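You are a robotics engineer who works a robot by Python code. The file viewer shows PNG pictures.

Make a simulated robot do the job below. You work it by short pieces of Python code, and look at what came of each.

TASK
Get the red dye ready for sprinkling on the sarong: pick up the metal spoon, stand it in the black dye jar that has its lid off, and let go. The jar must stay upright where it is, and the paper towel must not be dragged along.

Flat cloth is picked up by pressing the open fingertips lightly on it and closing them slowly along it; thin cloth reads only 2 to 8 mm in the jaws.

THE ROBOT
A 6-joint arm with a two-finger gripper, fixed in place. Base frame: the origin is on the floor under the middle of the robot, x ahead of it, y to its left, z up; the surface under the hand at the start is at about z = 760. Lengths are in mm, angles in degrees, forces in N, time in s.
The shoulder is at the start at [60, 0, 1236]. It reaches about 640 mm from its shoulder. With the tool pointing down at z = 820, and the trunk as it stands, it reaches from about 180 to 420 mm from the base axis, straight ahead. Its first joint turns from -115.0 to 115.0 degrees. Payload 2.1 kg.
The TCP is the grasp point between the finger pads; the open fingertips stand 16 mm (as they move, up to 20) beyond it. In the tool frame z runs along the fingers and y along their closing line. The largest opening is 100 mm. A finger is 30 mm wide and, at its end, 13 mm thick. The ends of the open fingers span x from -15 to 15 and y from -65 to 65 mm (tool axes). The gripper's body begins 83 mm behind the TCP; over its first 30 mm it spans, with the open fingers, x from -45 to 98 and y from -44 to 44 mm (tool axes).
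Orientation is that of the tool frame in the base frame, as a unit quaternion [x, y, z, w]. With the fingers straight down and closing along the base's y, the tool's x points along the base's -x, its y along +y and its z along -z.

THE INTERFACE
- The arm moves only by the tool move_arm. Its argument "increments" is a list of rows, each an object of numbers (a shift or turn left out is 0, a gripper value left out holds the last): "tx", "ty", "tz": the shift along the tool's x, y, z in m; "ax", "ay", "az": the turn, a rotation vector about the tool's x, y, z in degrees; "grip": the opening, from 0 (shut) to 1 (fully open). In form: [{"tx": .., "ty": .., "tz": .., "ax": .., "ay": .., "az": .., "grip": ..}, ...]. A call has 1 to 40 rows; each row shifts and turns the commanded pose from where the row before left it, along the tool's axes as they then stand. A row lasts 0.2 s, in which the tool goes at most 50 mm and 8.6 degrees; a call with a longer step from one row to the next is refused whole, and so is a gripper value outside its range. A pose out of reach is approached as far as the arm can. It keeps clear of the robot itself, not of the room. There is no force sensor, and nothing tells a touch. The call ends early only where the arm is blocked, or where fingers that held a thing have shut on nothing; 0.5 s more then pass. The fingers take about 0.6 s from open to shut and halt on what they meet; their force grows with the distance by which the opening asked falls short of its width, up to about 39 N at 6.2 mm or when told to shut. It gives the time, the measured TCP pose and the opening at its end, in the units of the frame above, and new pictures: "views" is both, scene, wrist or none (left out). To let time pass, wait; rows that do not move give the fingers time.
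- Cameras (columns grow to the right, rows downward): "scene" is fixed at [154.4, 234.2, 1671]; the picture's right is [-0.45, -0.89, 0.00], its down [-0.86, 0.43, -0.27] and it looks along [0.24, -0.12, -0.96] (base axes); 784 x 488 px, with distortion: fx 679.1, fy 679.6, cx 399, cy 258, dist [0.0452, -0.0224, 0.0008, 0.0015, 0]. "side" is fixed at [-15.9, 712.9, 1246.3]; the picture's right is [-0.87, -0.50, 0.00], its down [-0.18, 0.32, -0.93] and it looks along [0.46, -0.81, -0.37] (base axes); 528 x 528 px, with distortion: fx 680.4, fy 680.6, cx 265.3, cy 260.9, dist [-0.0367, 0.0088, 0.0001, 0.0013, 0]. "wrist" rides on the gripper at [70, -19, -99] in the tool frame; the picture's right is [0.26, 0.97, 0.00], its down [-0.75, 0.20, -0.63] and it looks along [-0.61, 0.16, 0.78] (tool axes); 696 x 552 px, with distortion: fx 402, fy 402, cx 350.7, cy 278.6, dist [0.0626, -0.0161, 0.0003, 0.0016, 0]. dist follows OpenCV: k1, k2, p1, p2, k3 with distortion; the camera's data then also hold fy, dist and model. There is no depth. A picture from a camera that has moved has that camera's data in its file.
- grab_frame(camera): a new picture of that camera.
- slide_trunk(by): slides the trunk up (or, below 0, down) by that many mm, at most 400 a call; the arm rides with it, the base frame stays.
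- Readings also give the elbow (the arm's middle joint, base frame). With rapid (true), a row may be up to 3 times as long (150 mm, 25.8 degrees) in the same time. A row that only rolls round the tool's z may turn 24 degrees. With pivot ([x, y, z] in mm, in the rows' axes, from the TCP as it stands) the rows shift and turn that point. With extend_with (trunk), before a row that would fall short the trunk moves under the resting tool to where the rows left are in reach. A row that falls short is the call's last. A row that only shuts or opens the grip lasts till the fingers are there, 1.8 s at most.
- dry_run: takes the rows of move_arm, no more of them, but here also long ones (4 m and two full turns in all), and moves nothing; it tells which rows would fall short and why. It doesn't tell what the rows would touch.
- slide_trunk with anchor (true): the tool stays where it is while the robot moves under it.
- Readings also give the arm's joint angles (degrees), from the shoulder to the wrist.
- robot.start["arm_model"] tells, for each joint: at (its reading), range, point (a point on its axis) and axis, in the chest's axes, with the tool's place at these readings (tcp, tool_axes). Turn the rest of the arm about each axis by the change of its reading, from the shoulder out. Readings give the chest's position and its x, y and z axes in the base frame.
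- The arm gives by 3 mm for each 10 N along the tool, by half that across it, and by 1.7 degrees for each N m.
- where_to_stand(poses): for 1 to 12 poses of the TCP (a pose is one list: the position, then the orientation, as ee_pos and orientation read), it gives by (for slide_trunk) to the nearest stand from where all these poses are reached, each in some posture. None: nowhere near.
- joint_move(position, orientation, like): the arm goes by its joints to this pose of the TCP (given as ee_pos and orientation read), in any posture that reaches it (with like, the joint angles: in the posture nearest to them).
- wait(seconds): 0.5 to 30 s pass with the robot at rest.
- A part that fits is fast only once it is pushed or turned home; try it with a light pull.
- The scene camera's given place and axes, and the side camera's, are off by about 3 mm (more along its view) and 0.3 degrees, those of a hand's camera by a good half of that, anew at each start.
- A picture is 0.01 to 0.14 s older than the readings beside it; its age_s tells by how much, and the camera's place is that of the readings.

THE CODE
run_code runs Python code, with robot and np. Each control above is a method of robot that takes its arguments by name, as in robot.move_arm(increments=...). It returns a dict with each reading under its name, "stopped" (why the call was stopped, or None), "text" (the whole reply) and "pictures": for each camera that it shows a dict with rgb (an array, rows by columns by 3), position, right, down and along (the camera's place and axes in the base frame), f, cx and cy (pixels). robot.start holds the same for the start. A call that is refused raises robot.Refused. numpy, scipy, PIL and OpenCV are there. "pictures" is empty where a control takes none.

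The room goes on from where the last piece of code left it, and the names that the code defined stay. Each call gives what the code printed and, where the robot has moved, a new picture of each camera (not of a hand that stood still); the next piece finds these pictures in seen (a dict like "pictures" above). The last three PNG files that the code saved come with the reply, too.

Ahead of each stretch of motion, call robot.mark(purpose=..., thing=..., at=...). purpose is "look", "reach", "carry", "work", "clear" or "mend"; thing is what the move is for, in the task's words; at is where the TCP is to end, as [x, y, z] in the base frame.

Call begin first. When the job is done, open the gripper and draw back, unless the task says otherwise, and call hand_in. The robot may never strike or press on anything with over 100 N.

Request:
begin()

```text
The code runs in /workdir/runs/start0.
t: 0.0
ee_pos: [329.8, 46.6, 1101.9]
orientation: [0.0, 1.0, 0.001, 0.001]
opening: 100.0
joint angles: [-9.7, 19.7, 0.0, 111.3, 0.0, 49.0, 9.7]
elbow: [162.3, 16.0, 1433.2]
trunk travel left (down, up): [-871.0, 119.0]
chest position: [0.6, -0.1, 1235.3]
chest axes: [[1.0, 0.0004, 0.0], [-0.0004, 1.0, -0.0002], [0.0, 0.0002, 1.0]]
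at 0 s; pictures: scene, wrist, side
```

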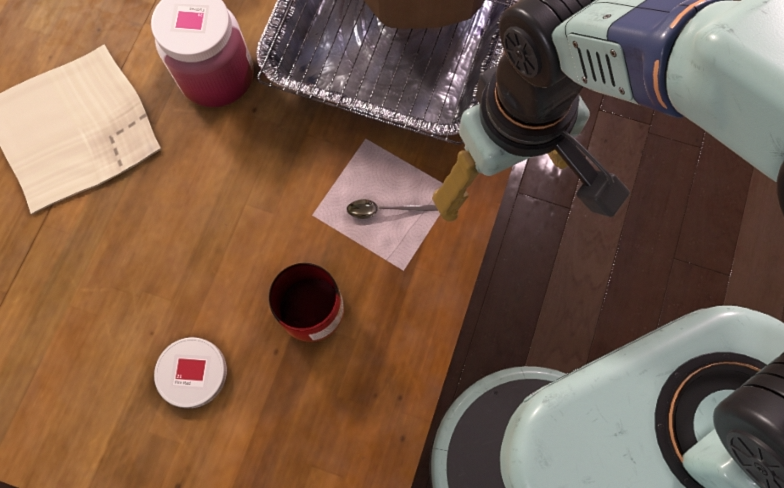

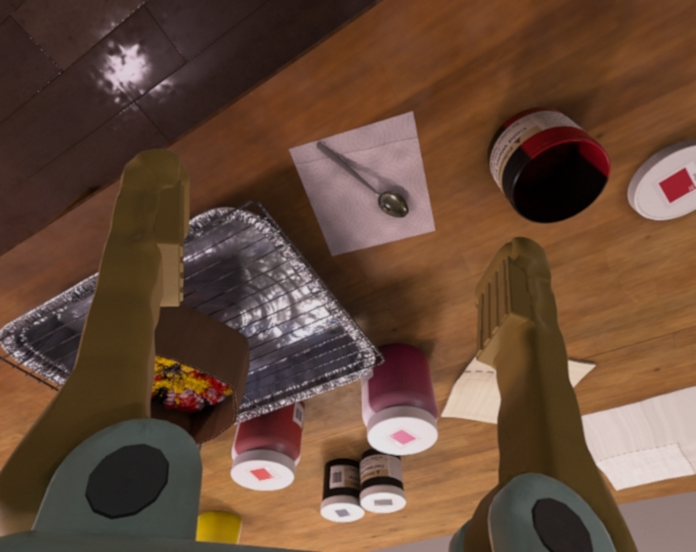

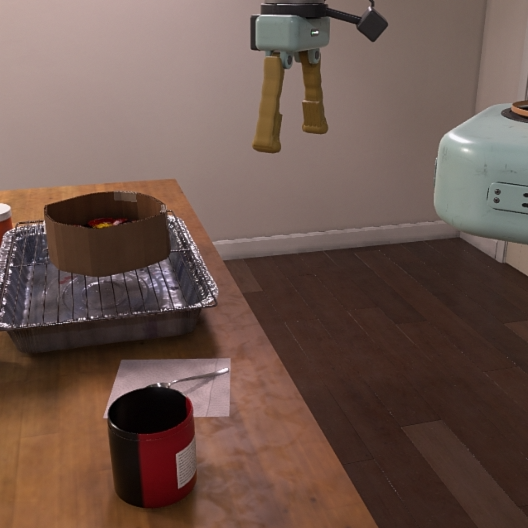

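```python
import cv2, json
from PIL import Image
S=robot.start
print(S.keys())
for k,v in S.items():
    if k!='pictures': print(k, v)
for n,p in S['pictures'].items():
    print(n,{k:v for k,v in p.items() if k!='rgb'})
def crop(p,box,s,name):
    im=Image.fromarray(p['rgb']).crop(box)
    im=im.resize((im.width*s,im.height*s),Image.BICUBIC); im.save(name)
P=S['pictures']
crop(P['scene'],(250,120,470,360),5,'a.png')
crop(P['wrist'],(270,80,630,270),4,'b.png')
crop(P['side'],(80,340,260,520),6,'c.png')
```

```text
dict_keys(['stopped', 'text', 't', 'ee_pos', 'orientation', 'opening', 'joint angles', 'elbow', 'trunk travel left (down, up)', 'chest position', 'chest axes', 'pictures', 'arm_model'])
stopped None
text t: 0.0
ee_pos: [329.8, 46.6, 1101.9]
orientation: [0.0, 1.0, 0.001, 0.001]
opening: 100.0
joint angles: [-9.7, 19.7, 0.0, 111.3, 0.0, 49.0, 9.7]
elbow: [162.3, 16.0, 1433.2]
trunk travel left (down, up): [-871.0, 119.0]
chest position: [0.6, -0.1, 1235.3]
chest axes: [[1.0, 0.0004, 0.0], [-0.0004, 1.0, -0.0002], [0.0, 0.0002, 1.0]]
t 0.0
ee_pos [329.8, 46.6, 1101.9]
orientation [0.0, 1.0, 0.001, 0.001]
opening 100.0
joint angles [-9.7, 19.7, 0.0, 111.3, 0.0, 49.0, 9.7]
elbow [162.3, 16.0, 1433.2]
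trunk travel left (down, up) [-871.0, 119.0]
chest position [0.6, -0.1, 1235.3]
chest axes [[1.0, 0.0004, 0.0], [-0.0004, 1.0, -0.0002], [0.0, 0.0002, 1.0]]
arm_model {'at': [-9.7, 19.73, 0.0, 111.29, -0.01, 48.98, 9.68], 'range': [[-112.0, 112.0], [-18.0, 155.0], [0.0, 0.0], [2.0, 147.0], [-164.0, 164.0], [-115.0, 115.0], [-172.0, 172.0]], 'point': [[60.0, -0.2, -100.0], [60.0, -0.2, 0.0], [81.8, 3.5, 61.7], [160.5, 16.9, 195.5], [227.9, 28.5, 175.8], [329.8, 45.9, 85.8], [329.8, 45.9, 15.8]], 'axis': [[0.0, 0.0002, -1.0], [-0.1685, 0.9857, 0.0002], [0.0, 0.0, 0.0], [-0.1685, 0.9857, 0.0002], [0.7436, 0.1273, -0.6564], [-0.1686, 0.9857, 0.0001], [-0.0001, 0.0001, -1.0]], 'slides': [False, False, False, False, False, False, False], 'tcp': [329.8, 45.9, -134.2], 'tool_axes': [[-1.0, -0.0005, 0.0001], [-0.0005, 1.0, 0.0001], [-0.0001, 0.0001, -1.0]]}
scene {'position': array([ 154.4,  234.2, 1671. ]), 'right': array([-0.4475, -0.8943,  0.    ]), 'down': array([-0.8608,  0.4308, -0.2708]), 'along': array([ 0.2422, -0.1212, -0.9626]), 'f': 679.1, 'cx': 399.0, 'cy': 258.0, 'fy': 679.6, 'dist': array([ 0.0452, -0.0224,  0.0008,  0.0015,  0.    ]), 'model': 'radial', 'age_s': 0.074}
wrist {'position': array([ 260.2,   27.5, 1202. ]), 'right': array([-0.2602,  0.9655,  0.0012]), 'down': array([0.7507, 0.2016, 0.6292]), 'along': array([ 0.6074,  0.1646, -0.7773]), 'f': 402.0, 'cx': 350.7, 'cy': 278.6, 'fy': 402.0, 'dist': array([ 0.0626, -0.0161,  0.0003,  0.0016,  0.    ]), 'model': 'radial', 'age_s': 0.046}
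side {'position': array([ -15.9,  712.9, 1246.3]), 'right': array([-0.8688, -0.4952,  0.    ]), 'down': array([-0.1849,  0.3244, -0.9277]), 'along': array([ 0.4594, -0.8059, -0.3734]), 'f': 680.4, 'cx': 265.3, 'cy': 260.9, 'fy': 680.6, 'dist': array([-0.0367,  0.0088,  0.0001,  0.0013,  0.    ]), 'model': 'radial', 'age_s': 0.1}
at 0 s; pictures: a.png, b.png, c.png
```

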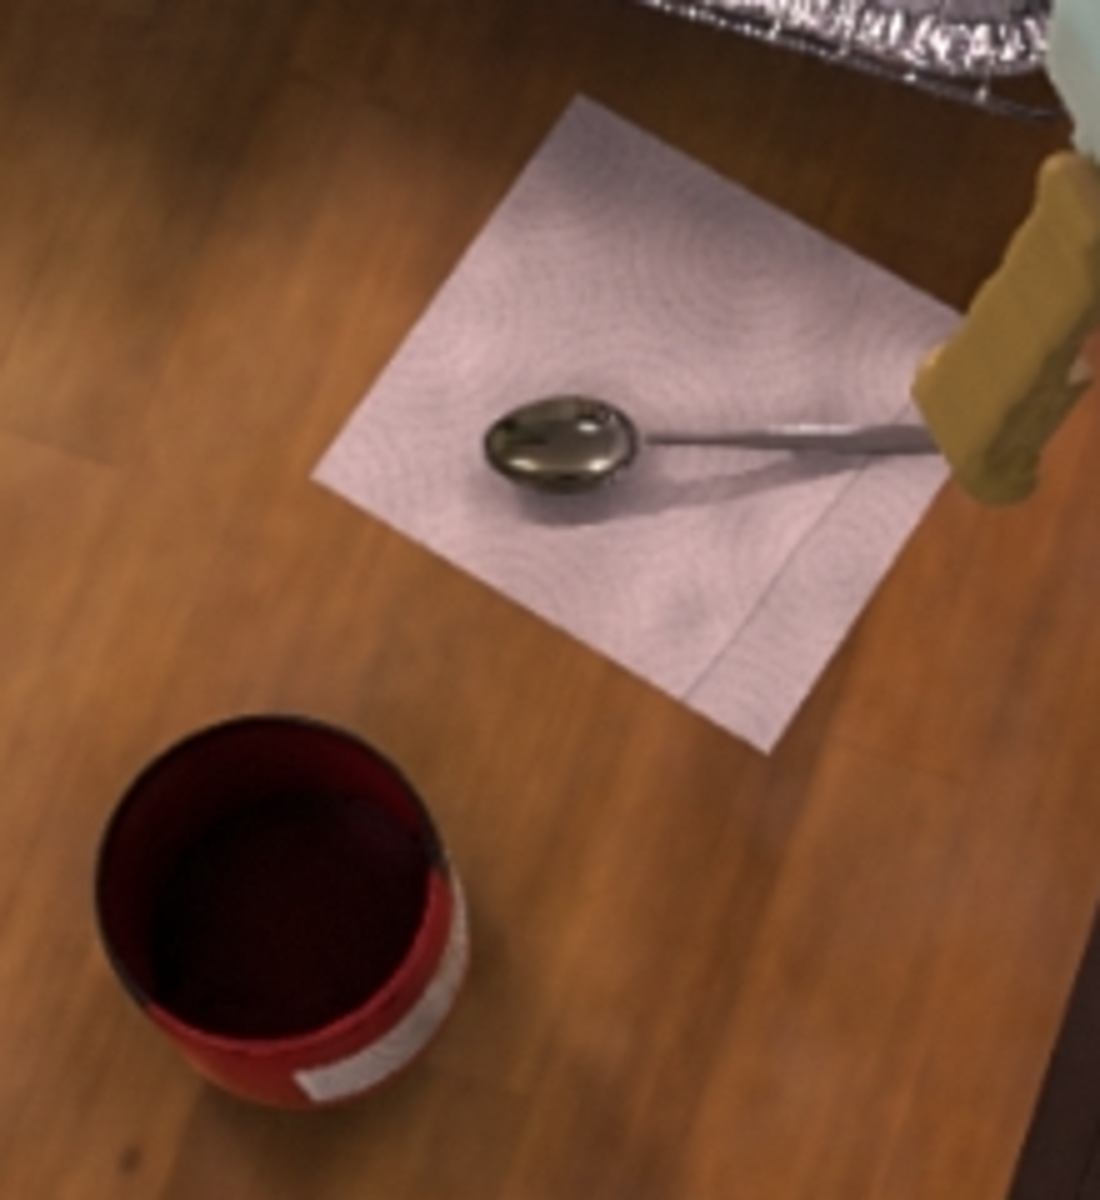

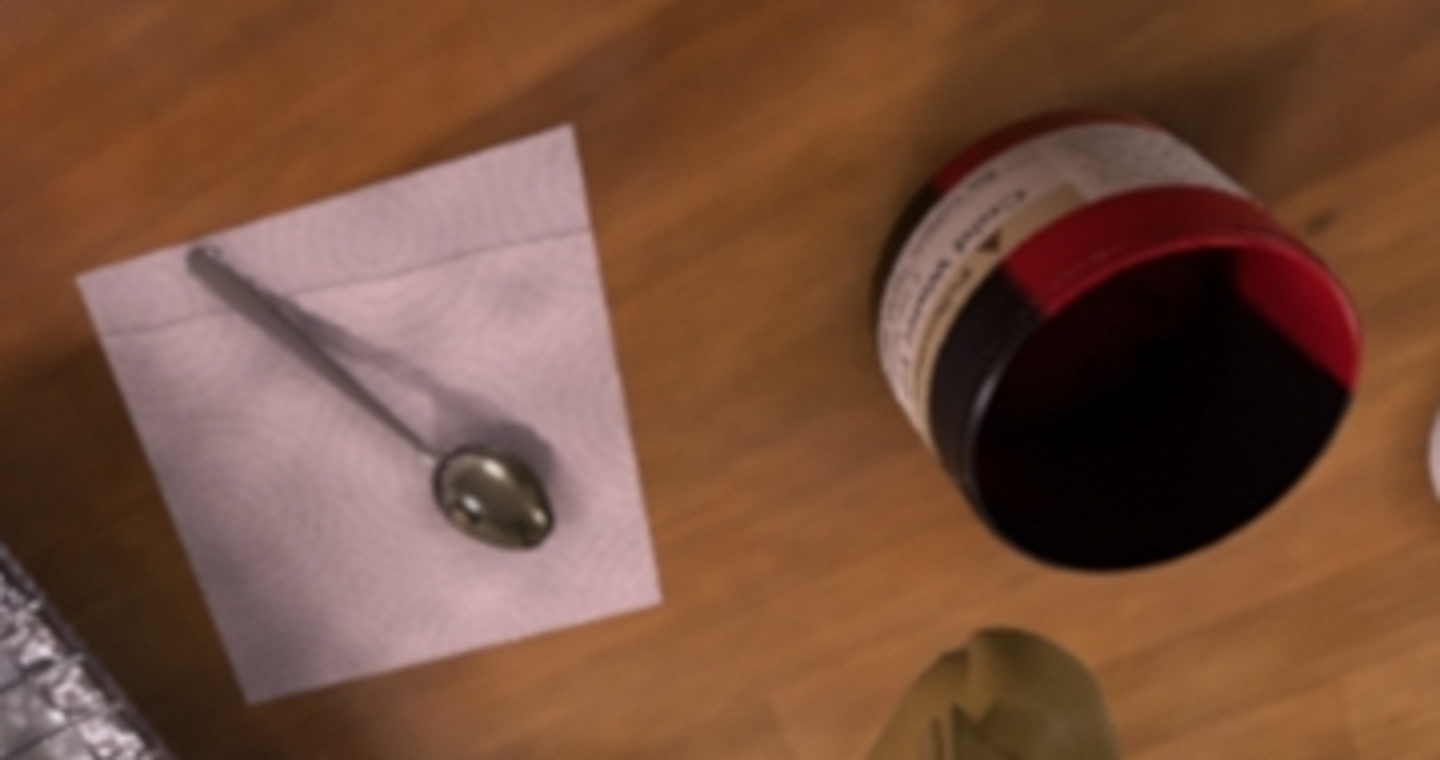

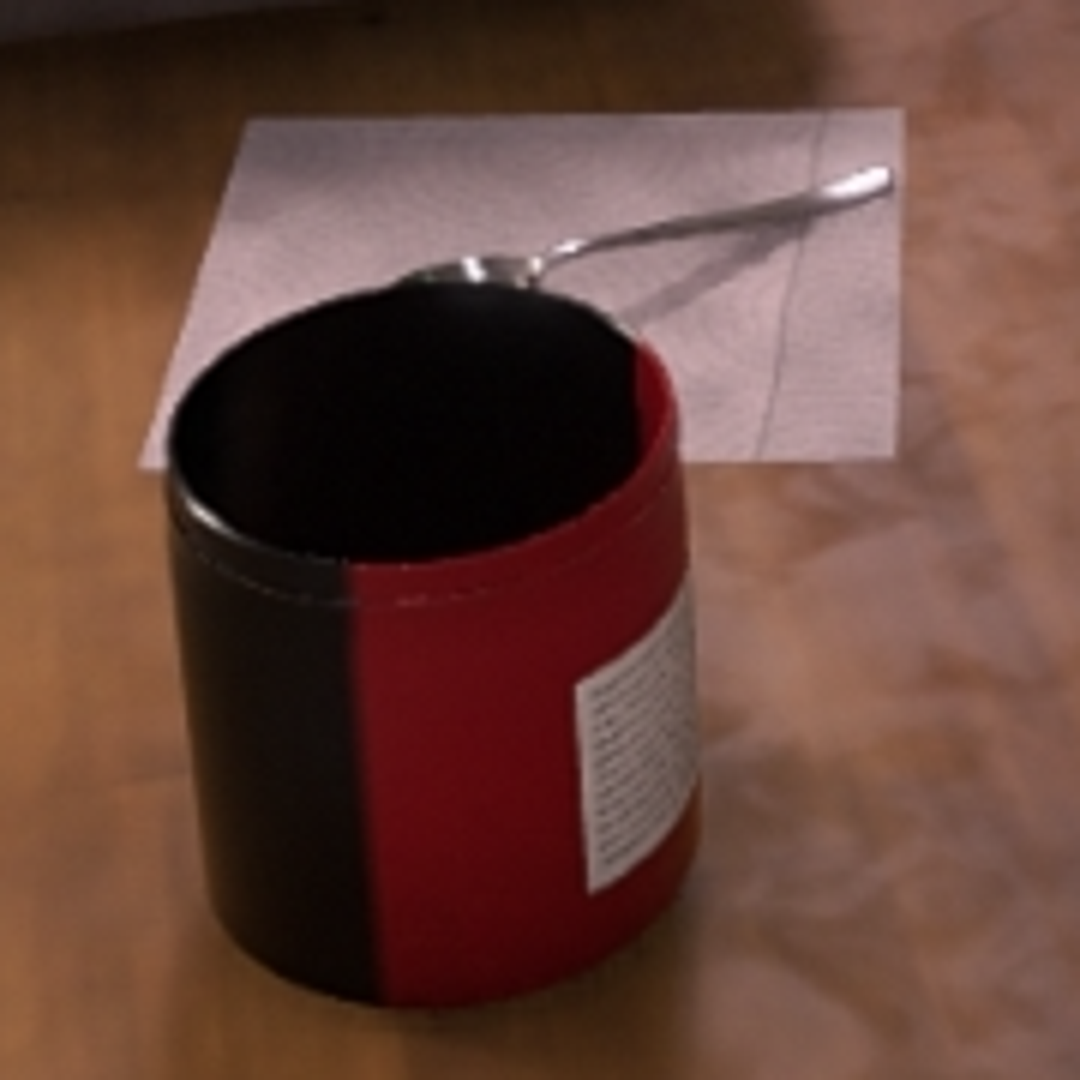

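```python
from scipy.spatial.transform import Rotation as Rot
from scipy.optimize import least_squares
np.set_printoptions(precision=2,suppress=True)
def KD(p): return np.array([[p['f'],0,p['cx']],[0,p['fy'],p['cy']],[0,0,1.]]),np.array(p['dist'],float)
def Rm(p): return np.array([p['right'],p['down'],p['along']],float)
def ray(p,uv):
    K,D=KD(p); x=cv2.undistortPoints(np.array([[uv]],float),K,D)[0,0]
    d=Rm(p).T@np.array([x[0],x[1],1]); return np.array(p['position'],float),d/np.linalg.norm(d)
def proj(p,X):
    X=np.atleast_2d(np.array(X,float)); K,D=KD(p)
    c=(X-p['position'])@Rm(p).T
    return cv2.projectPoints(c,np.zeros(3),np.zeros(3),K,D)[0][:,0]
def onz(p,uv,z):
    o,d=ray(p,uv); return o+d*(z-o[2])/d[2]
def tri(obs):
    A=np.zeros((3,3));b=np.zeros(3)
    for p,uv in obs:
        o,d=ray(p,uv);M=np.eye(3)-np.outer(d,d);A+=M;b+=M@o
    X=np.linalg.solve(A,b)
    return X,[ (proj(p,X)[0]-np.array(uv)).round(1) for p,uv in obs]
def cc(u,v,o,s): return (o[0]+(u+.5)/s-.5,o[1]+(v+.5)/s-.5)
sc=lambda u,v:(P['scene'],cc(u,v,(250,120),5))
wr=lambda u,v:(P['wrist'],cc(u,v,(270,80),4))
sd=lambda u,v:(P['side'],cc(u,v,(80,340),6))
pts={'A':[sc(580,93),wr(250,704),sd(247,120)],'B':[sc(311,476),wr(661,602),sd(138,467)],'C':[sc(769,754),wr(572,124),sd(895,457)],'D':[wr(77,277),sd(905,108)],
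'hend':[wr(192,251),sd(891,176)],'neck':[sc(640,440),wr(438,460),sd(537,266)],'tip':[sc(483,446),wr(545,538)],
'rimseam1':[sc(148,1005),wr(1352,392),sd(352,566)],'rimseam2':[sc(440,868),wr(1042,315),sd(640,342)]}
for k,o in pts.items():
    print(k,*tri(o)); print('    ',[onz(p,uv,760) for p,uv in o])
```

```text
A [572.7   85.17 759.38] [array([-3.3, -1.3]), array([-0.8, -0.9]), array([ 2.6, -0. ])]
     [array([568.44,  81.76, 760.  ]), array([573.52,  86.45, 760.  ]), array([575.07,  88.  , 760.  ])]
B [499.69 204.15 759.14] [array([-2.6, -1.3]), array([-0.3, -0.7]), array([2.6, 0.1])]
     [array([495.87, 201.66, 760.  ]), array([500.22, 204.6 , 760.  ]), array([501.7 , 206.56, 760.  ])]
C [368.75 123.98 758.98] [array([-2.5, -1.6]), array([-0.3, -1.7]), array([ 1.9, -0. ])]
     [array([364.93, 122.03, 760.  ]), array([370.08, 124.69, 760.  ]), array([369.94, 126.55, 760.  ])]
D [443.88   6.   759.87] [array([-0. ,  0.1]), array([0., 0.])]
     [array([443.74,   5.98, 760.  ]), array([443.85,   6.17, 760.  ])]
hend [428.34  35.56 761.17] [array([0. , 0.6]), array([0.4, 0.2])]
     [array([428.22,  35.39, 760.  ]), array([430.09,  33.85, 760.  ])]
neck [463.88 117.11 770.98] [array([-2.6, -1.6]), array([-0.3, -1.4]), array([ 2.1, -0.1])]
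     [array([463.84, 113.42, 760.  ]), array([470.79, 120.25, 760.  ]), array([477.27, 104.94, 760.  ])]
tip [476.74 155.32 778.69] [array([-0.1, -0.9]), array([ 0.6, -0.8])]
     [array([482.2 , 154.16, 760.  ]), array([487.7 , 160.64, 760.  ])]
rimseam1 [358.87 299.43 847.11] [array([-2.2, -1.3]), array([-0.2, -1.4]), array([ 2. , -0.1])]
     [array([377.57, 304.33, 760.  ]), array([384.55, 367.42, 760.  ]), array([442.53, 210.65, 760.  ])]
rimseam2 [358.79 221.33 845.9 ] [array([-2.8, -1.5]), array([-0.5, -2.9]), array([ 1.4, -0.7])]
     [array([376.49, 217.36, 760.  ]), array([385.49, 270.36, 760.  ]), array([439.88, 118.12, 760.  ])]
at 0 s; pictures: none, as the robot has not moved
```

```python
names=['scene','wrist','side']
def adj(p,x):
    q=dict(p); R=Rot.from_rotvec(np.radians(x[3:6])).as_matrix()
    q['position']=np.array(p['position'])+x[:3]
    for k in('right','down','along'): q[k]=R@np.array(p[k])
    return q
def nm(p): return [n for n in names if P[n] is p][0]
keys=['A','B','C','D','hend','neck','rimseam1','rimseam2']
X0=np.array([tri(pts[k])[0] for k in keys])
rim=[sc(96,885),sc(270,713),sc(447,885),sc(265,1052),sc(148,1005),sc(150,757),sc(395,762),sc(398,992),
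     wr(972,450),wr(1100,573),wr(1361,350),wr(1230,232),wr(1040,315),wr(1290,487),wr(1005,540),
     sd(168,450),sd(450,278),sd(679,405),sd(370,570),sd(250,545),sd(580,520),sd(260,327),sd(600,312)]
def res(x):
    Q={n:adj(P[n],x[6*i:6*i+6]) for i,n in enumerate(names)}
    X=x[18:18+3*len(keys)].reshape(-1,3); r=[]
    for k,Xk in zip(keys,X):
        for p,uv in pts[k]: r+=list((proj(Q[nm(p)],Xk)[0]-uv)/(0.4 if k in 'ABCD' else 1.0))
    for i,n in enumerate(names):
        s=.55 if n=='wrist' else 1
        r+=list(x[6*i:6*i+3]/(2.5*s))+list(x[6*i+3:6*i+6]/(0.2*s))
    r+=list((X[:4,2]-X[:4,2].mean())/0.2)
    j=x[-4:]
    for p,uv in rim:
        Y=onz(Q[nm(p)],uv,j[2]); r.append((np.hypot(*(Y[:2]-j[:2]))-j[3])/1.0)
    return np.array(r)
s=least_squares(res,np.r_[np.zeros(18),X0.ravel(),370,260,847,43])
x=s.x;print(x[:18].reshape(3,6));print(dict(zip(keys,x[18:-4].reshape(-1,3))));print(x[-4:]);print(s.fun)
Q={n:adj(P[n],x[6*i:6*i+6]) for i,n in enumerate(names)}
CAL={n:x[6*i:6*i+6].copy() for i,n in enumerate(names)}
print('tip',tri([(Q[nm(p)],uv) for p,uv in pts['tip']]))
# brighten jar interior
for n,box,s_,f in (('scene',(260,255,355,350),10,'a.png'),('wrist',(480,100,620,230),7,'b.png'),('side',(100,375,210,450),9,'c.png')):
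    a=P[n]['rgb'].astype(float)/255; a=(a**0.4*255).astype(np.uint8)
    crop({'rgb':a},box,s_,f)
```

```text
[[ 1.44  1.97  0.09  0.08 -0.17  0.22]
 [-0.6  -0.52  0.3   0.02  0.01 -0.03]
 [ 0.56 -0.25 -1.08  0.05  0.09 -0.03]]
{'A': array([575.37,  86.36, 756.77]), 'B': array([501.75, 205.8 , 756.81]), 'C': array([370.3 , 125.28, 756.79]), 'D': array([444.27,   5.24, 756.82]), 'hend': array([428.35,  35.05, 758.56]), 'neck': array([466.03, 118.34, 768.38]), 'rimseam1': array([359.89, 301.32, 845.82]), 'rimseam2': array([360.23, 223.15, 844.25])}
[375.94 262.19 845.69  42.82]
[-0.86 -0.01 -0.11  0.05  0.7  -0.4   0.43 -0.26  0.23  0.51  0.24  0.57
  0.64 -0.2   0.41  0.16 -0.12  0.05 -0.21 -0.46 -0.65  0.15  0.02  0.17
  0.21  0.09  0.26 -0.27  0.24 -0.13 -0.14  0.04  0.43  0.2   0.03 -0.05
 -0.41 -0.08 -0.3  -0.02 -0.19 -1.1  -0.98 -0.6   0.58  0.79  0.04  0.4
 -0.85  1.1  -0.44 -0.38  0.22  0.19  0.06 -0.27  0.22 -0.1  -0.43  0.25
  0.43 -0.15 -0.13  0.07 -0.05  0.11  0.09  0.19  1.52  0.35 -0.37  1.48
  0.08  0.59 -1.18  0.05 -0.15  0.03 -0.46 -0.83 -0.51 -0.06  0.41  0.44
  0.19  0.08 -0.77  0.03 -1.2 ]
tip (array([485.34, 159.  , 764.08]), [array([0. , 0.1]), array([-0.1,  0.2])])
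at 0 s; pictures: a.png, b.png, c.png
```

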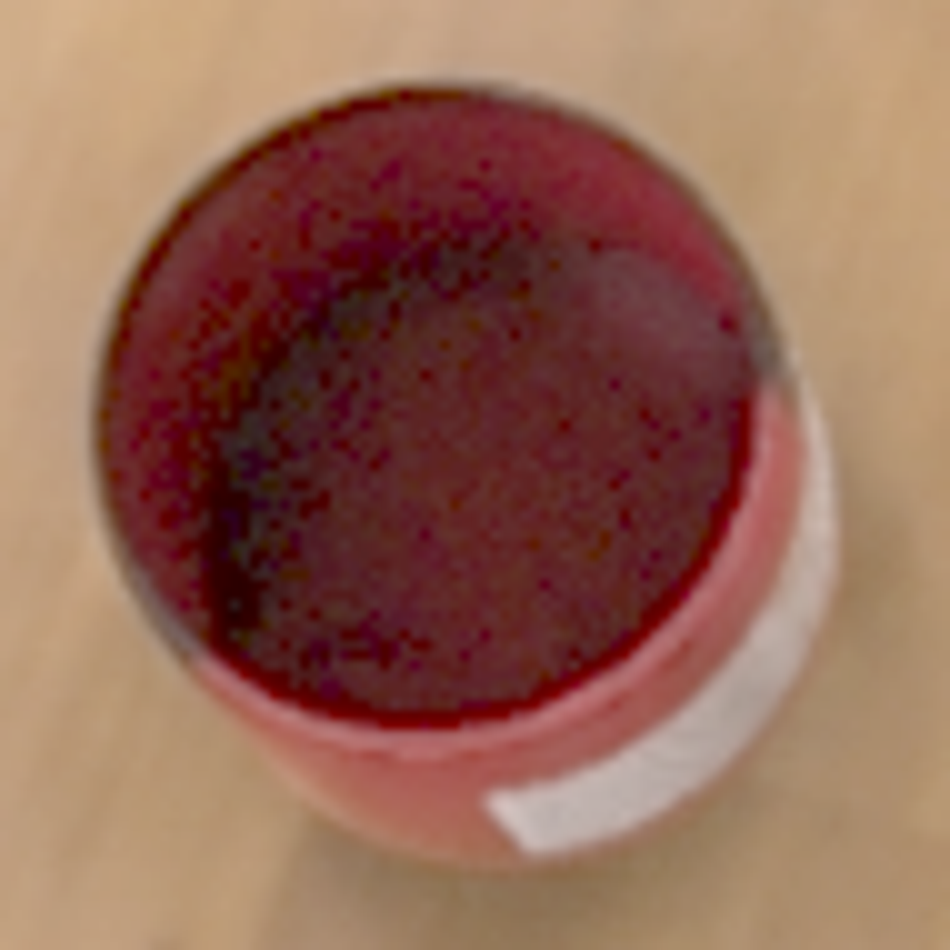

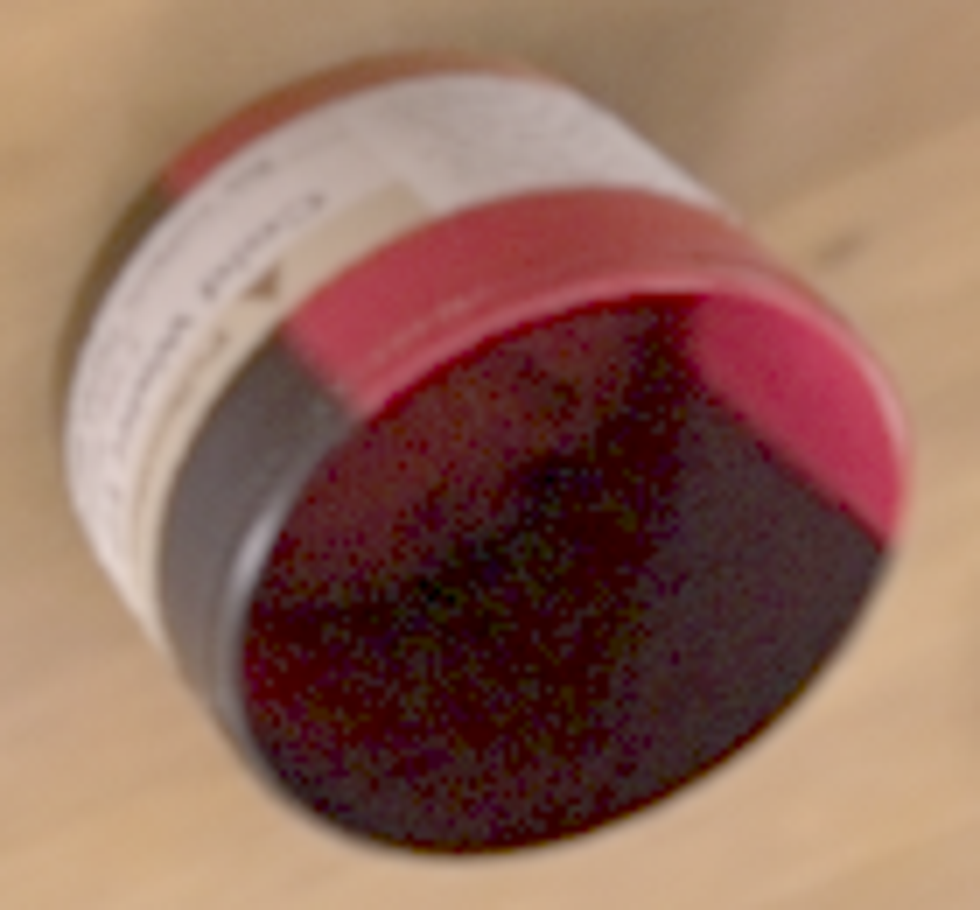

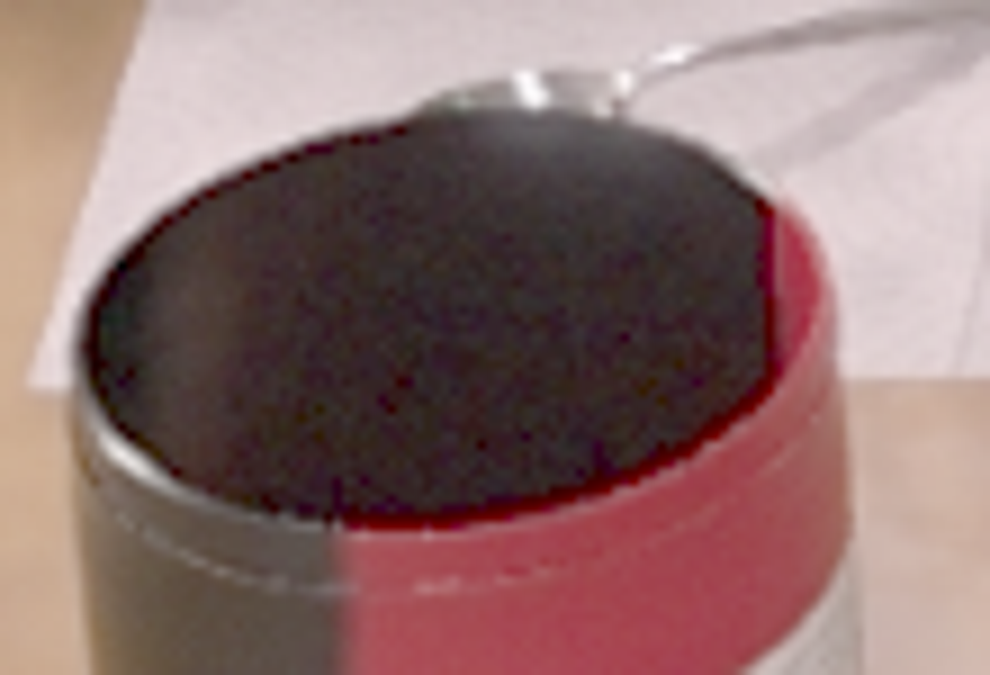

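```python
from PIL import ImageDraw
def over(p,box,s,name,curves=[],gam=1,blur=0,pc=None):
    a=p['rgb'].astype(np.float32)/255
    if blur: a=cv2.GaussianBlur(a,(0,0),blur)
    a=(np.clip(a,0,1)**gam*255).astype(np.uint8)
    im=Image.fromarray(a).crop(box); im=im.resize((im.width*s,im.height*s),Image.BICUBIC)
    d=ImageDraw.Draw(im)
    for X,col in curves:
        uv=(proj(pc or p,X)-box[:2]+.5)*s-.5
        for u,v in uv: d.ellipse([u-2,v-2,u+2,v+2],fill=col)
    im.save(name)
J=x[-4:].copy()
def circ(r,z,n=40):
    t=np.linspace(0,2*np.pi,n,endpoint=False); return np.c_[J[0]+r*np.cos(t),J[1]+r*np.sin(t),np.full(n,z)]
over(Q['scene'],(260,255,355,350),10,'a.png',[(circ(42.8,845.7),'white'),(circ(41,760),'cyan'),(circ(41,780),'yellow'),(circ(41,800),'lime')],0.4,0.7)
over(Q['side'],(95,375,215,520),7,'b.png',[(circ(42.8,845.7),'white'),(circ(44,757),'cyan')],0.6)
over(Q['side'],(140,355,240,400),14,'c.png',[],1)
```

```text
at 0 s; pictures: a.png, b.png, c.png
```

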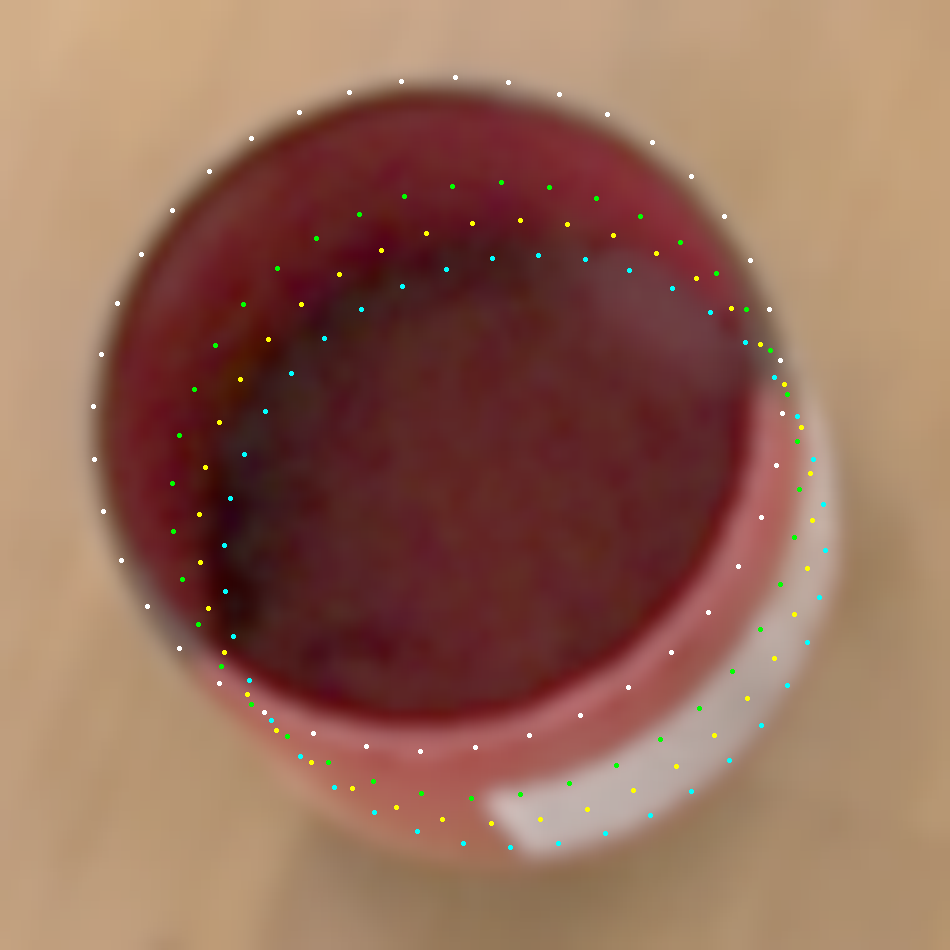

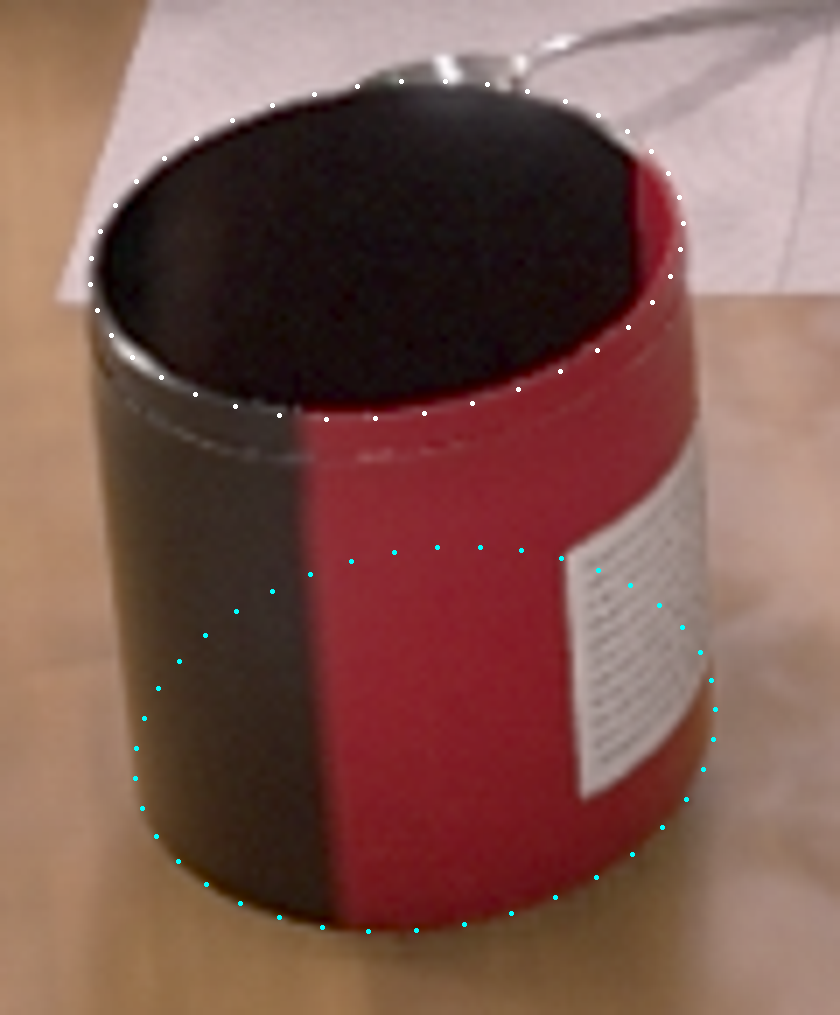

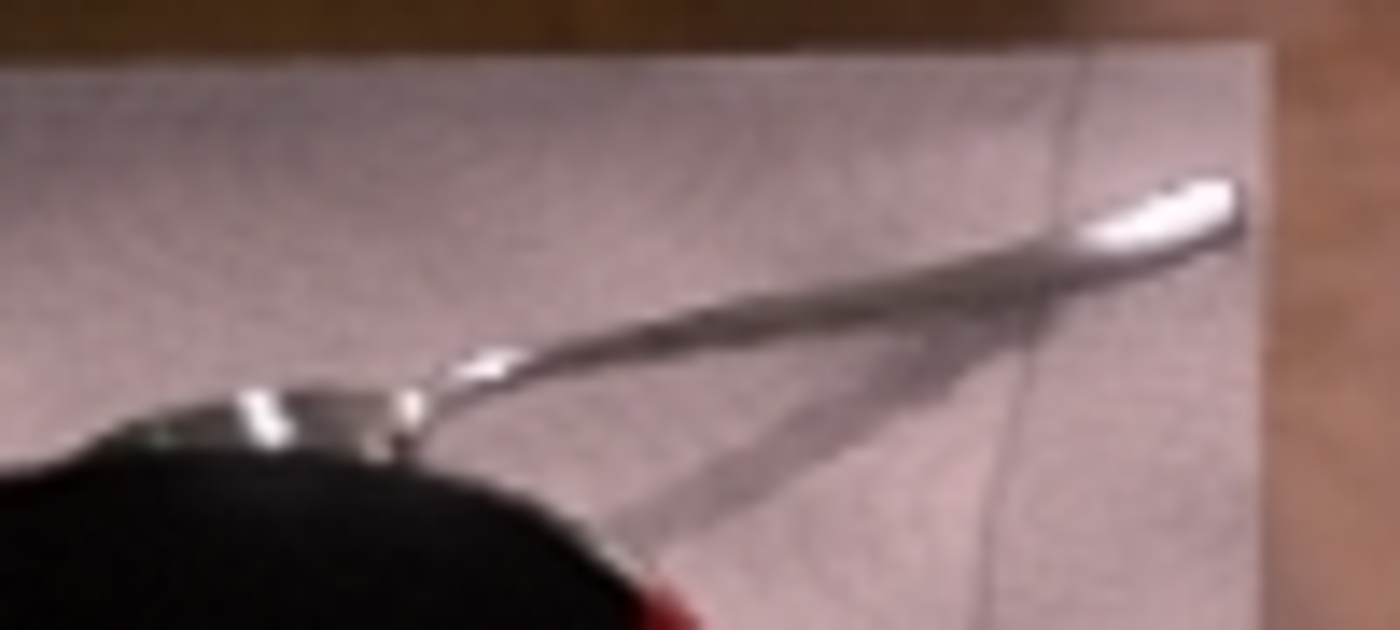

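```python
H=np.array([428.35,35.05,756.8]);T=np.array([485.3,159,756.8]);u=(T-H)/np.linalg.norm(T-H);n_=np.array([-u[1],u[0],0])
print(u,np.linalg.norm(T-H))
for uv in [(1235,205),(1150,238),(1050,268),(950,285),(850,305),(750,320),(650,338),(560,356),(490,372),(420,405)]:
    o,d=ray(Q['side'],cc(*uv,(140,355),14)); X=o+d*((H-o)@n_)/(d@n_); print(uv,((X-H)@u).round(1),(X[2]-H[2]).round(1))
print('edge',[onz(Q['scene'],uv,757) for uv in[(513,170),(470,305),(417,485)]])
print('tray corner',tri([(Q['wrist'],(250,205)),(Q['side'],(217,300))]))
print('tray corner2',tri([(Q['wrist'],(382,360)),(Q['scene'],(258,75))]))
print([onz(Q['wrist'],uv,820) for uv in[(258,203),(382,360),(0,330),(215,210)]])
print('chest',tri([(Q['scene'],(515,420)),(Q['side'],(450,140))]))
over(Q['side'],(230,0,400,170),6,'a.png',[],0.7)
over(Q['wrist'],(440,220,620,480),4,'b.png',[],0.6)
over(Q['wrist'],(70,130,250,390),4,'c.png',[],0.6)
```

```text
[0.42 0.91 0.  ] 136.4071295790656
(1235, 205) 0.9 1.8
(1150, 238) 10.8 1.5
(1050, 268) 22.2 2.2
(950, 285) 33.4 4.2
(850, 305) 44.4 6.0
(750, 320) 55.3 8.2
(650, 338) 66.0 10.1
(560, 356) 75.6 11.6
(490, 372) 82.9 12.5
(420, 405) 90.3 11.6
edge [array([434.35, -83.45, 757.  ]), array([285.93,  65.76, 757.  ]), array([110.41, 235.94, 757.  ])]
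tray corner (array([482.76, -20.67, 828.03]), [array([-0.1, -1.2]), array([-0.8, -0.4])])
tray corner2 (array([699.95, 191.55, 817.36]), [array([-1.4,  1.2]), array([-0.5,  1.9])])
[array([484.35, -13.52, 820.  ]), array([693.98, 191.61, 820.  ]), array([ 760.97, -314.46,  820.  ]), array([504.78, -56.57, 820.  ])]
chest (array([ 133.77,  145.  , 1125.68]), [array([3.7, 3.9]), array([-4.9,  0.1])])
at 0 s; pictures: a.png, b.png, c.png
```

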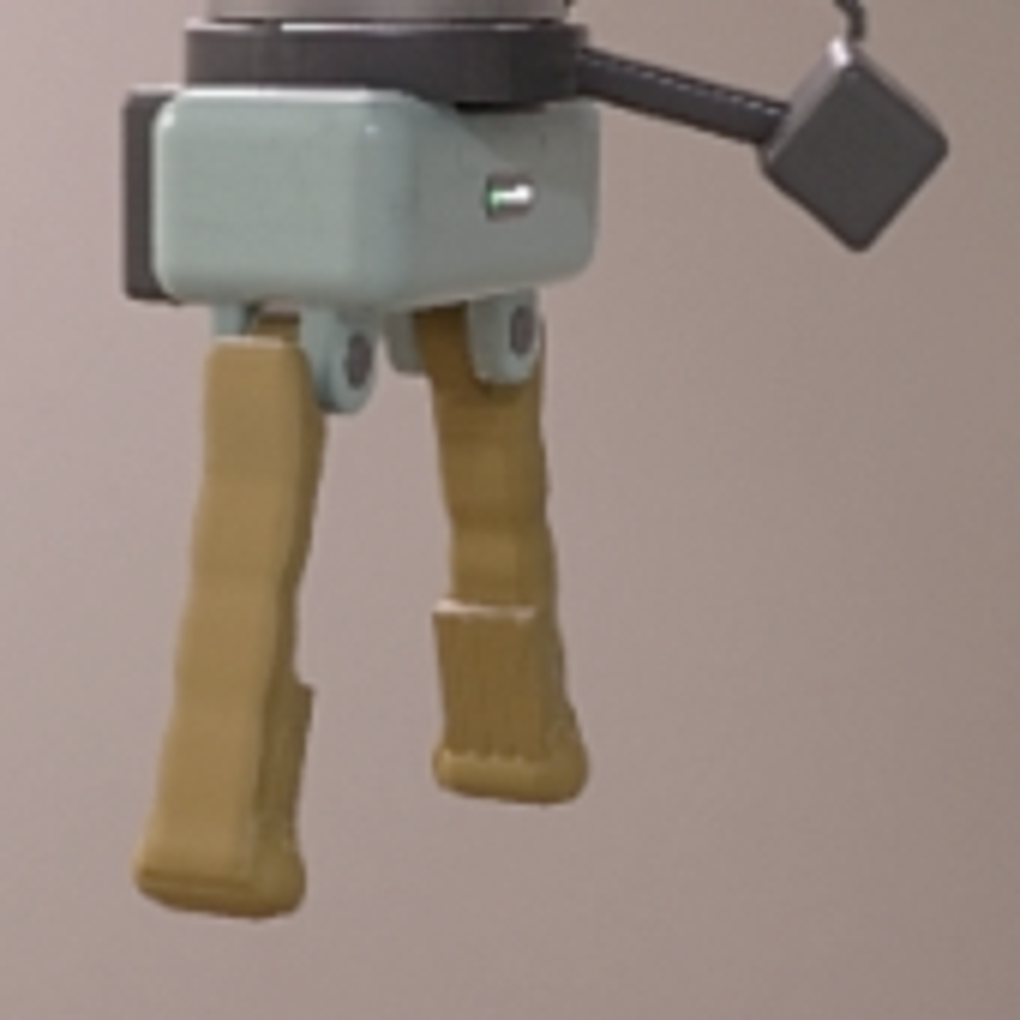

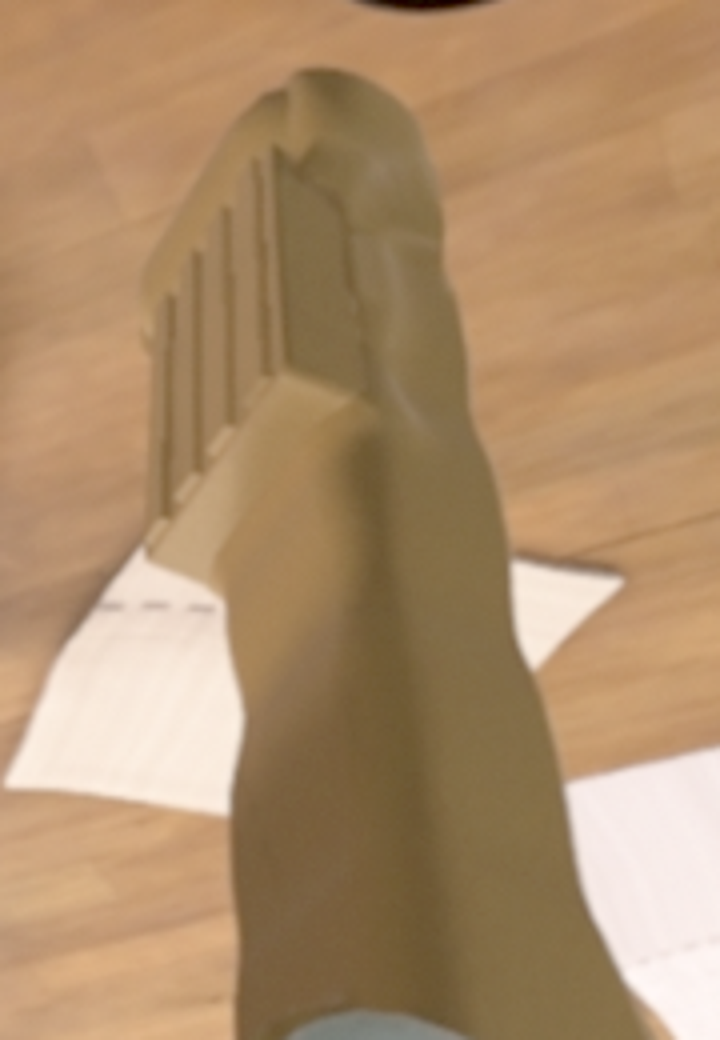

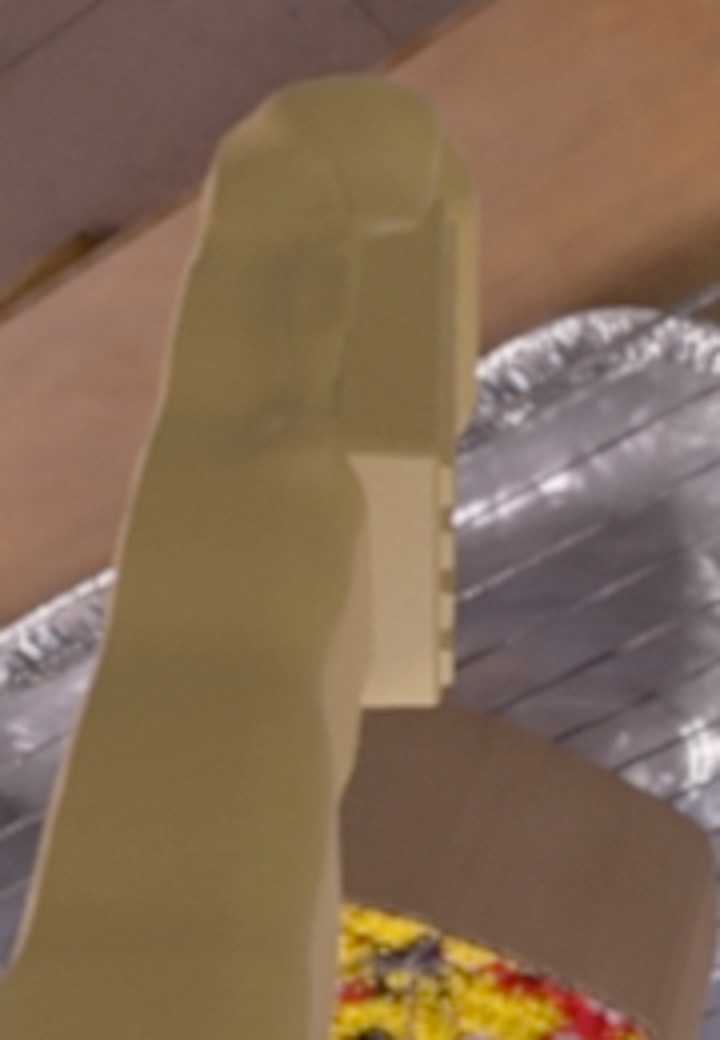

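```python
def pose(r): return np.array(r['ee_pos'],float),Rot.from_quat(r['orientation'])
p0,R0=pose(S)
for a_,b_ in(((357,362),(562,530)),((522,330),(127,481))):
    X,e=tri([(Q['side'],cc(*a_,(230,0),6)),(Q['wrist'],b_)]);print('pivot',R0.inv().apply(X-p0),e)
Z=np.array([0,0,1.])
def toolR(head,a):
    uu=np.array([np.cos(np.radians(head)),np.sin(np.radians(head)),0]);a=np.radians(a)
    z=np.sin(a)*uu-np.cos(a)*Z; xx=-(np.cos(a)*uu+np.sin(a)*Z)
    return Rot.from_matrix(np.c_[xx,np.cross(z,xx),z])
head=np.degrees(np.arctan2(u[1],u[0]));print(head)
Rg=toolR(head,25); pg=H+53*u+Z*23
Rj=toolR(head+92,25-72); pj=np.array([376,262,852.])
AM=S['arm_model']
def fk(q):
    p=np.array(AM['tcp']);R=Rot.from_matrix(np.array(AM['tool_axes']).T)
    for i in range(6,-1,-1):
        ax=np.array(AM['axis'][i])
        if not ax.any(): continue
        r=Rot.from_rotvec(ax*np.radians(q[i]-AM['at'][i]));c=np.array(AM['point'][i]);p=c+r.apply(p-c);R=r*R
    return p,R
def ik(p,R,cz,q0):
    def f(q):
        a,b=fk(q);return np.r_[a+[0.6,0,cz]-p,200*(b*R.inv()).as_rotvec(),q[2]]
    s=least_squares(f,q0);return s.x,np.abs(s.fun).max()
for by in(-90,-120,-150):
    q=np.array(AM['at'])
    print(by)
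    for p,R in((pg+60*Z,Rg),(pg,Rg),(pg+120*Z,Rg),((pg+pj)/2+130*Z,toolR(head+46,-11)),(pj+110*Z,Rj),(pj,Rj)):
        q,e=ik(p,R,1235.3+by,q);print('  ',q,round(e,1))
print(robot.where_to_stand(poses=[list(p)+list(R.as_quat()) for p,R in((pg,Rg),(pj+110*Z,Rj),(pj,Rj))])['text'])
```

```text
pivot [ 10.61  30.24 -74.49] [array([-0.2, -0.5]), array([-1. , -3.8])]
pivot [ 11.02 -33.37 -75.04] [array([-0.2, -0.5]), array([ 1.2, -4.9])]
65.32313682966294
-90
   [   0.19   70.1    -0.     76.7    47.71   31.31 -106.52] 0.0
   [   0.19   84.74   -0.     63.8    49.9    30.16 -109.08] 0.0
   [  0.18  57.69   0.    83.2   41.42  35.52 -98.99] 0.0
   [-32.13  60.63   0.    56.28 -11.89  65.65 -74.03] 0.0
   [-62.76  58.36   0.    77.01 -59.03  58.25 -55.44] 0.0
   [-62.75  81.99  -0.    61.46 -63.77  54.38 -46.91] 0.0
-120
   [   0.18   63.65    0.     80.63   44.82   33.04 -103.11] 0.0
   [   0.19   77.08    0.     71.21   49.59   30.32 -108.71] 0.0
   [  0.18  52.23  -0.    84.49  37.9   38.74 -94.58] 0.0
   [-32.13  57.26  -0.    54.36 -11.46  70.83 -75.18] 0.0
   [-62.76  53.28   0.    77.81 -56.88  60.53 -59.65] 0.0
   [-62.75  74.67  -0.    68.02 -63.28  54.72 -47.75] 0.0
-150
   [  0.18  57.69  -0.    83.2   41.42  35.52 -98.99] 0.0
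   [   0.19   70.1     0.     76.7    47.71   31.31 -106.52] 0.0
   [  0.18  47.31  -0.    84.53  34.55  42.67 -90.16] 0.0
   [-32.14  54.96  -0.    50.36 -11.1   77.01 -76.46] 0.0
   [-62.76  48.82   0.    77.3  -54.68  63.33 -64.32] 0.0
   [-62.75  68.07  -0.    72.66 -62.07  55.61 -49.87] 0.0
by: -200.0
at 0 s; pictures: scene, wrist, side
```

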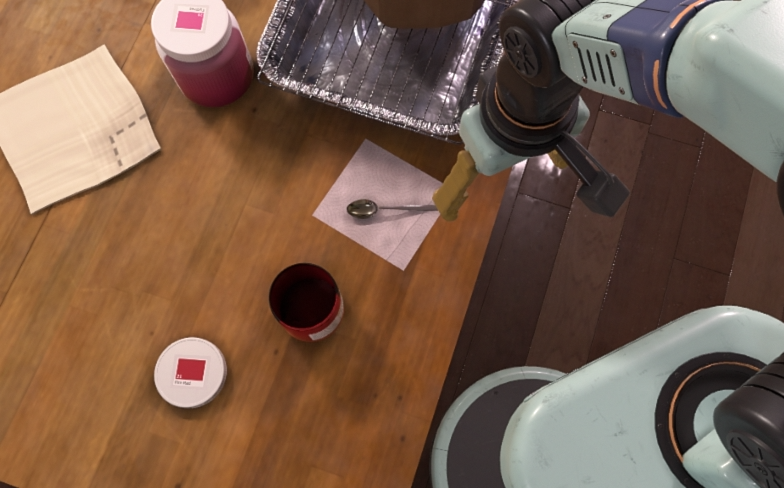

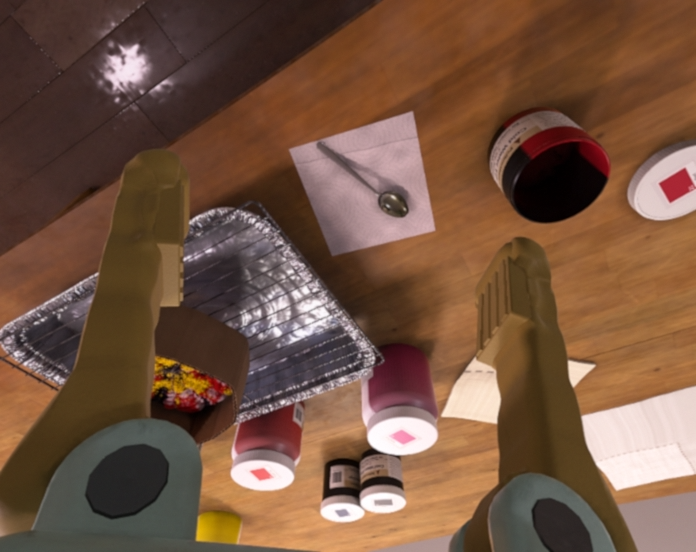

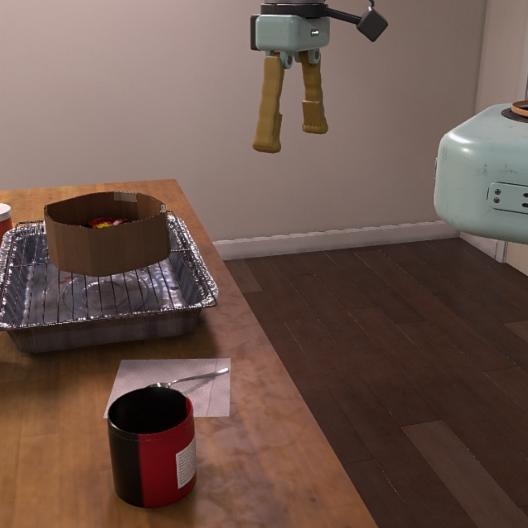

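```python
def wts(L): return robot.where_to_stand(poses=[[float(v) for v in list(p)+list(R.as_quat())] for p,R in L])['text']
for nme,p,R in(('g',pg,Rg),('ja',pj+110*Z,Rj),('j',pj,Rj),('mid',(pg+pj)/2+130*Z,toolR(head+46,-11))):
    print(nme,[ (dz,wts([(p+dz*Z,R)])) for dz in(0,100,130,160,200)])
```

```text
g [(0, 'by: -200.0'), (100, 'by: -100.0'), (130, 'by: -100.0'), (160, 'by: -100.0'), (200, 'by: 0.0')]
ja [(0, 'by: -100.0'), (100, 'by: 0.0'), (130, 'by: 0.0'), (160, 'by: 0.0'), (200, 'by: 100.0')]
j [(0, 'by: -200.0'), (100, 'by: -100.0'), (130, 'by: -100.0'), (160, 'by: -100.0'), (200, 'by: 0.0')]
mid [(0, 'by: -100.0'), (100, 'by: 0.0'), (130, 'by: 0.0'), (160, 'by: 100.0'), (200, 'by: 100.0')]
at 0 s; pictures: scene, wrist, side
```

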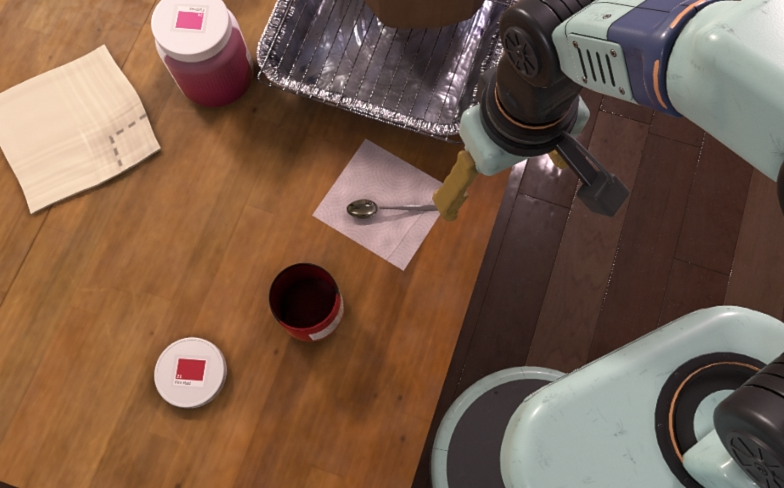

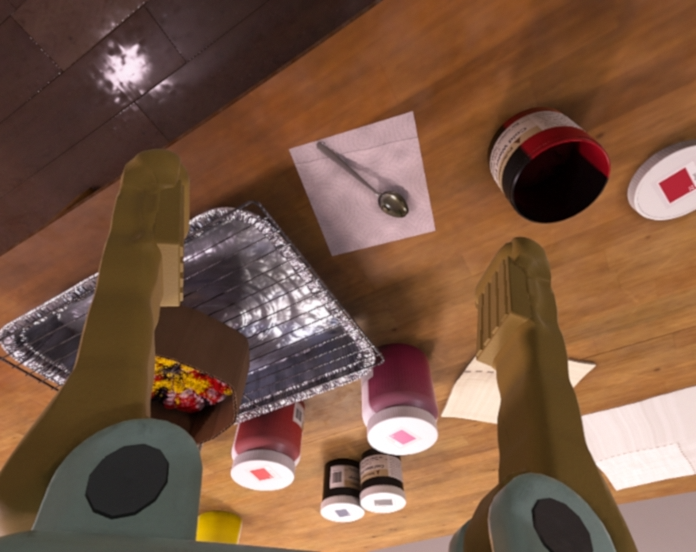

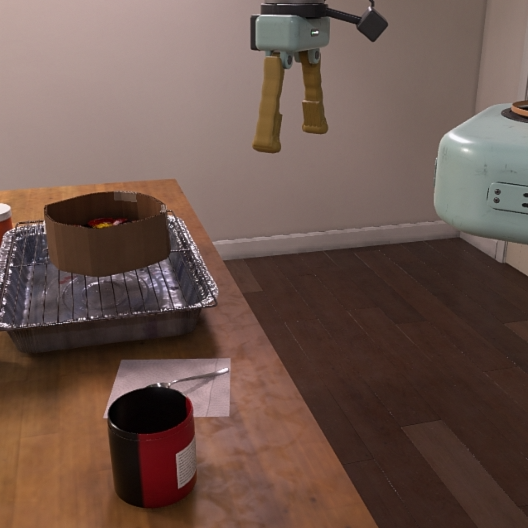

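```python
def rows_from(p,R,L):
    rows=[]
    for w in L:
        q,Rq=w[0],w[1]
        t=R.inv().apply(q-p)/1000; a=np.degrees((R.inv()*Rq).as_rotvec())
        r=dict(tx=t[0],ty=t[1],tz=t[2],ax=a[0],ay=a[1],az=a[2]); r={k:float(v) for k,v in r.items()}
        if len(w)>2 and w[2] is not None: r['grip']=float(w[2])
        rows.append(r);p,R=q,Rq
    return rows
def slerp(Ra,Rb,t): return Ra*Rot.from_rotvec((Ra.inv()*Rb).as_rotvec()*t)
def ease(t): return 0.5-0.5*np.cos(np.pi*np.clip(t,0,1))
for dz in(150,180,200):
    L=[(p+dz*Z,R) for p,R in((pg+60*Z,Rg),(pg,Rg),(pg+80*Z,Rg),((pg+pj)/2+120*Z-[15,10,0],toolR(head+50,-5)),(pj+105*Z,Rj),(pj,Rj))]
    print(dz,robot.dry_run(increments=rows_from(p0,R0,L))['text'])
```

```text
150 every row is in reach
180 every row is in reach
200 every row is in reach
at 0 s; pictures: scene, wrist, side
```

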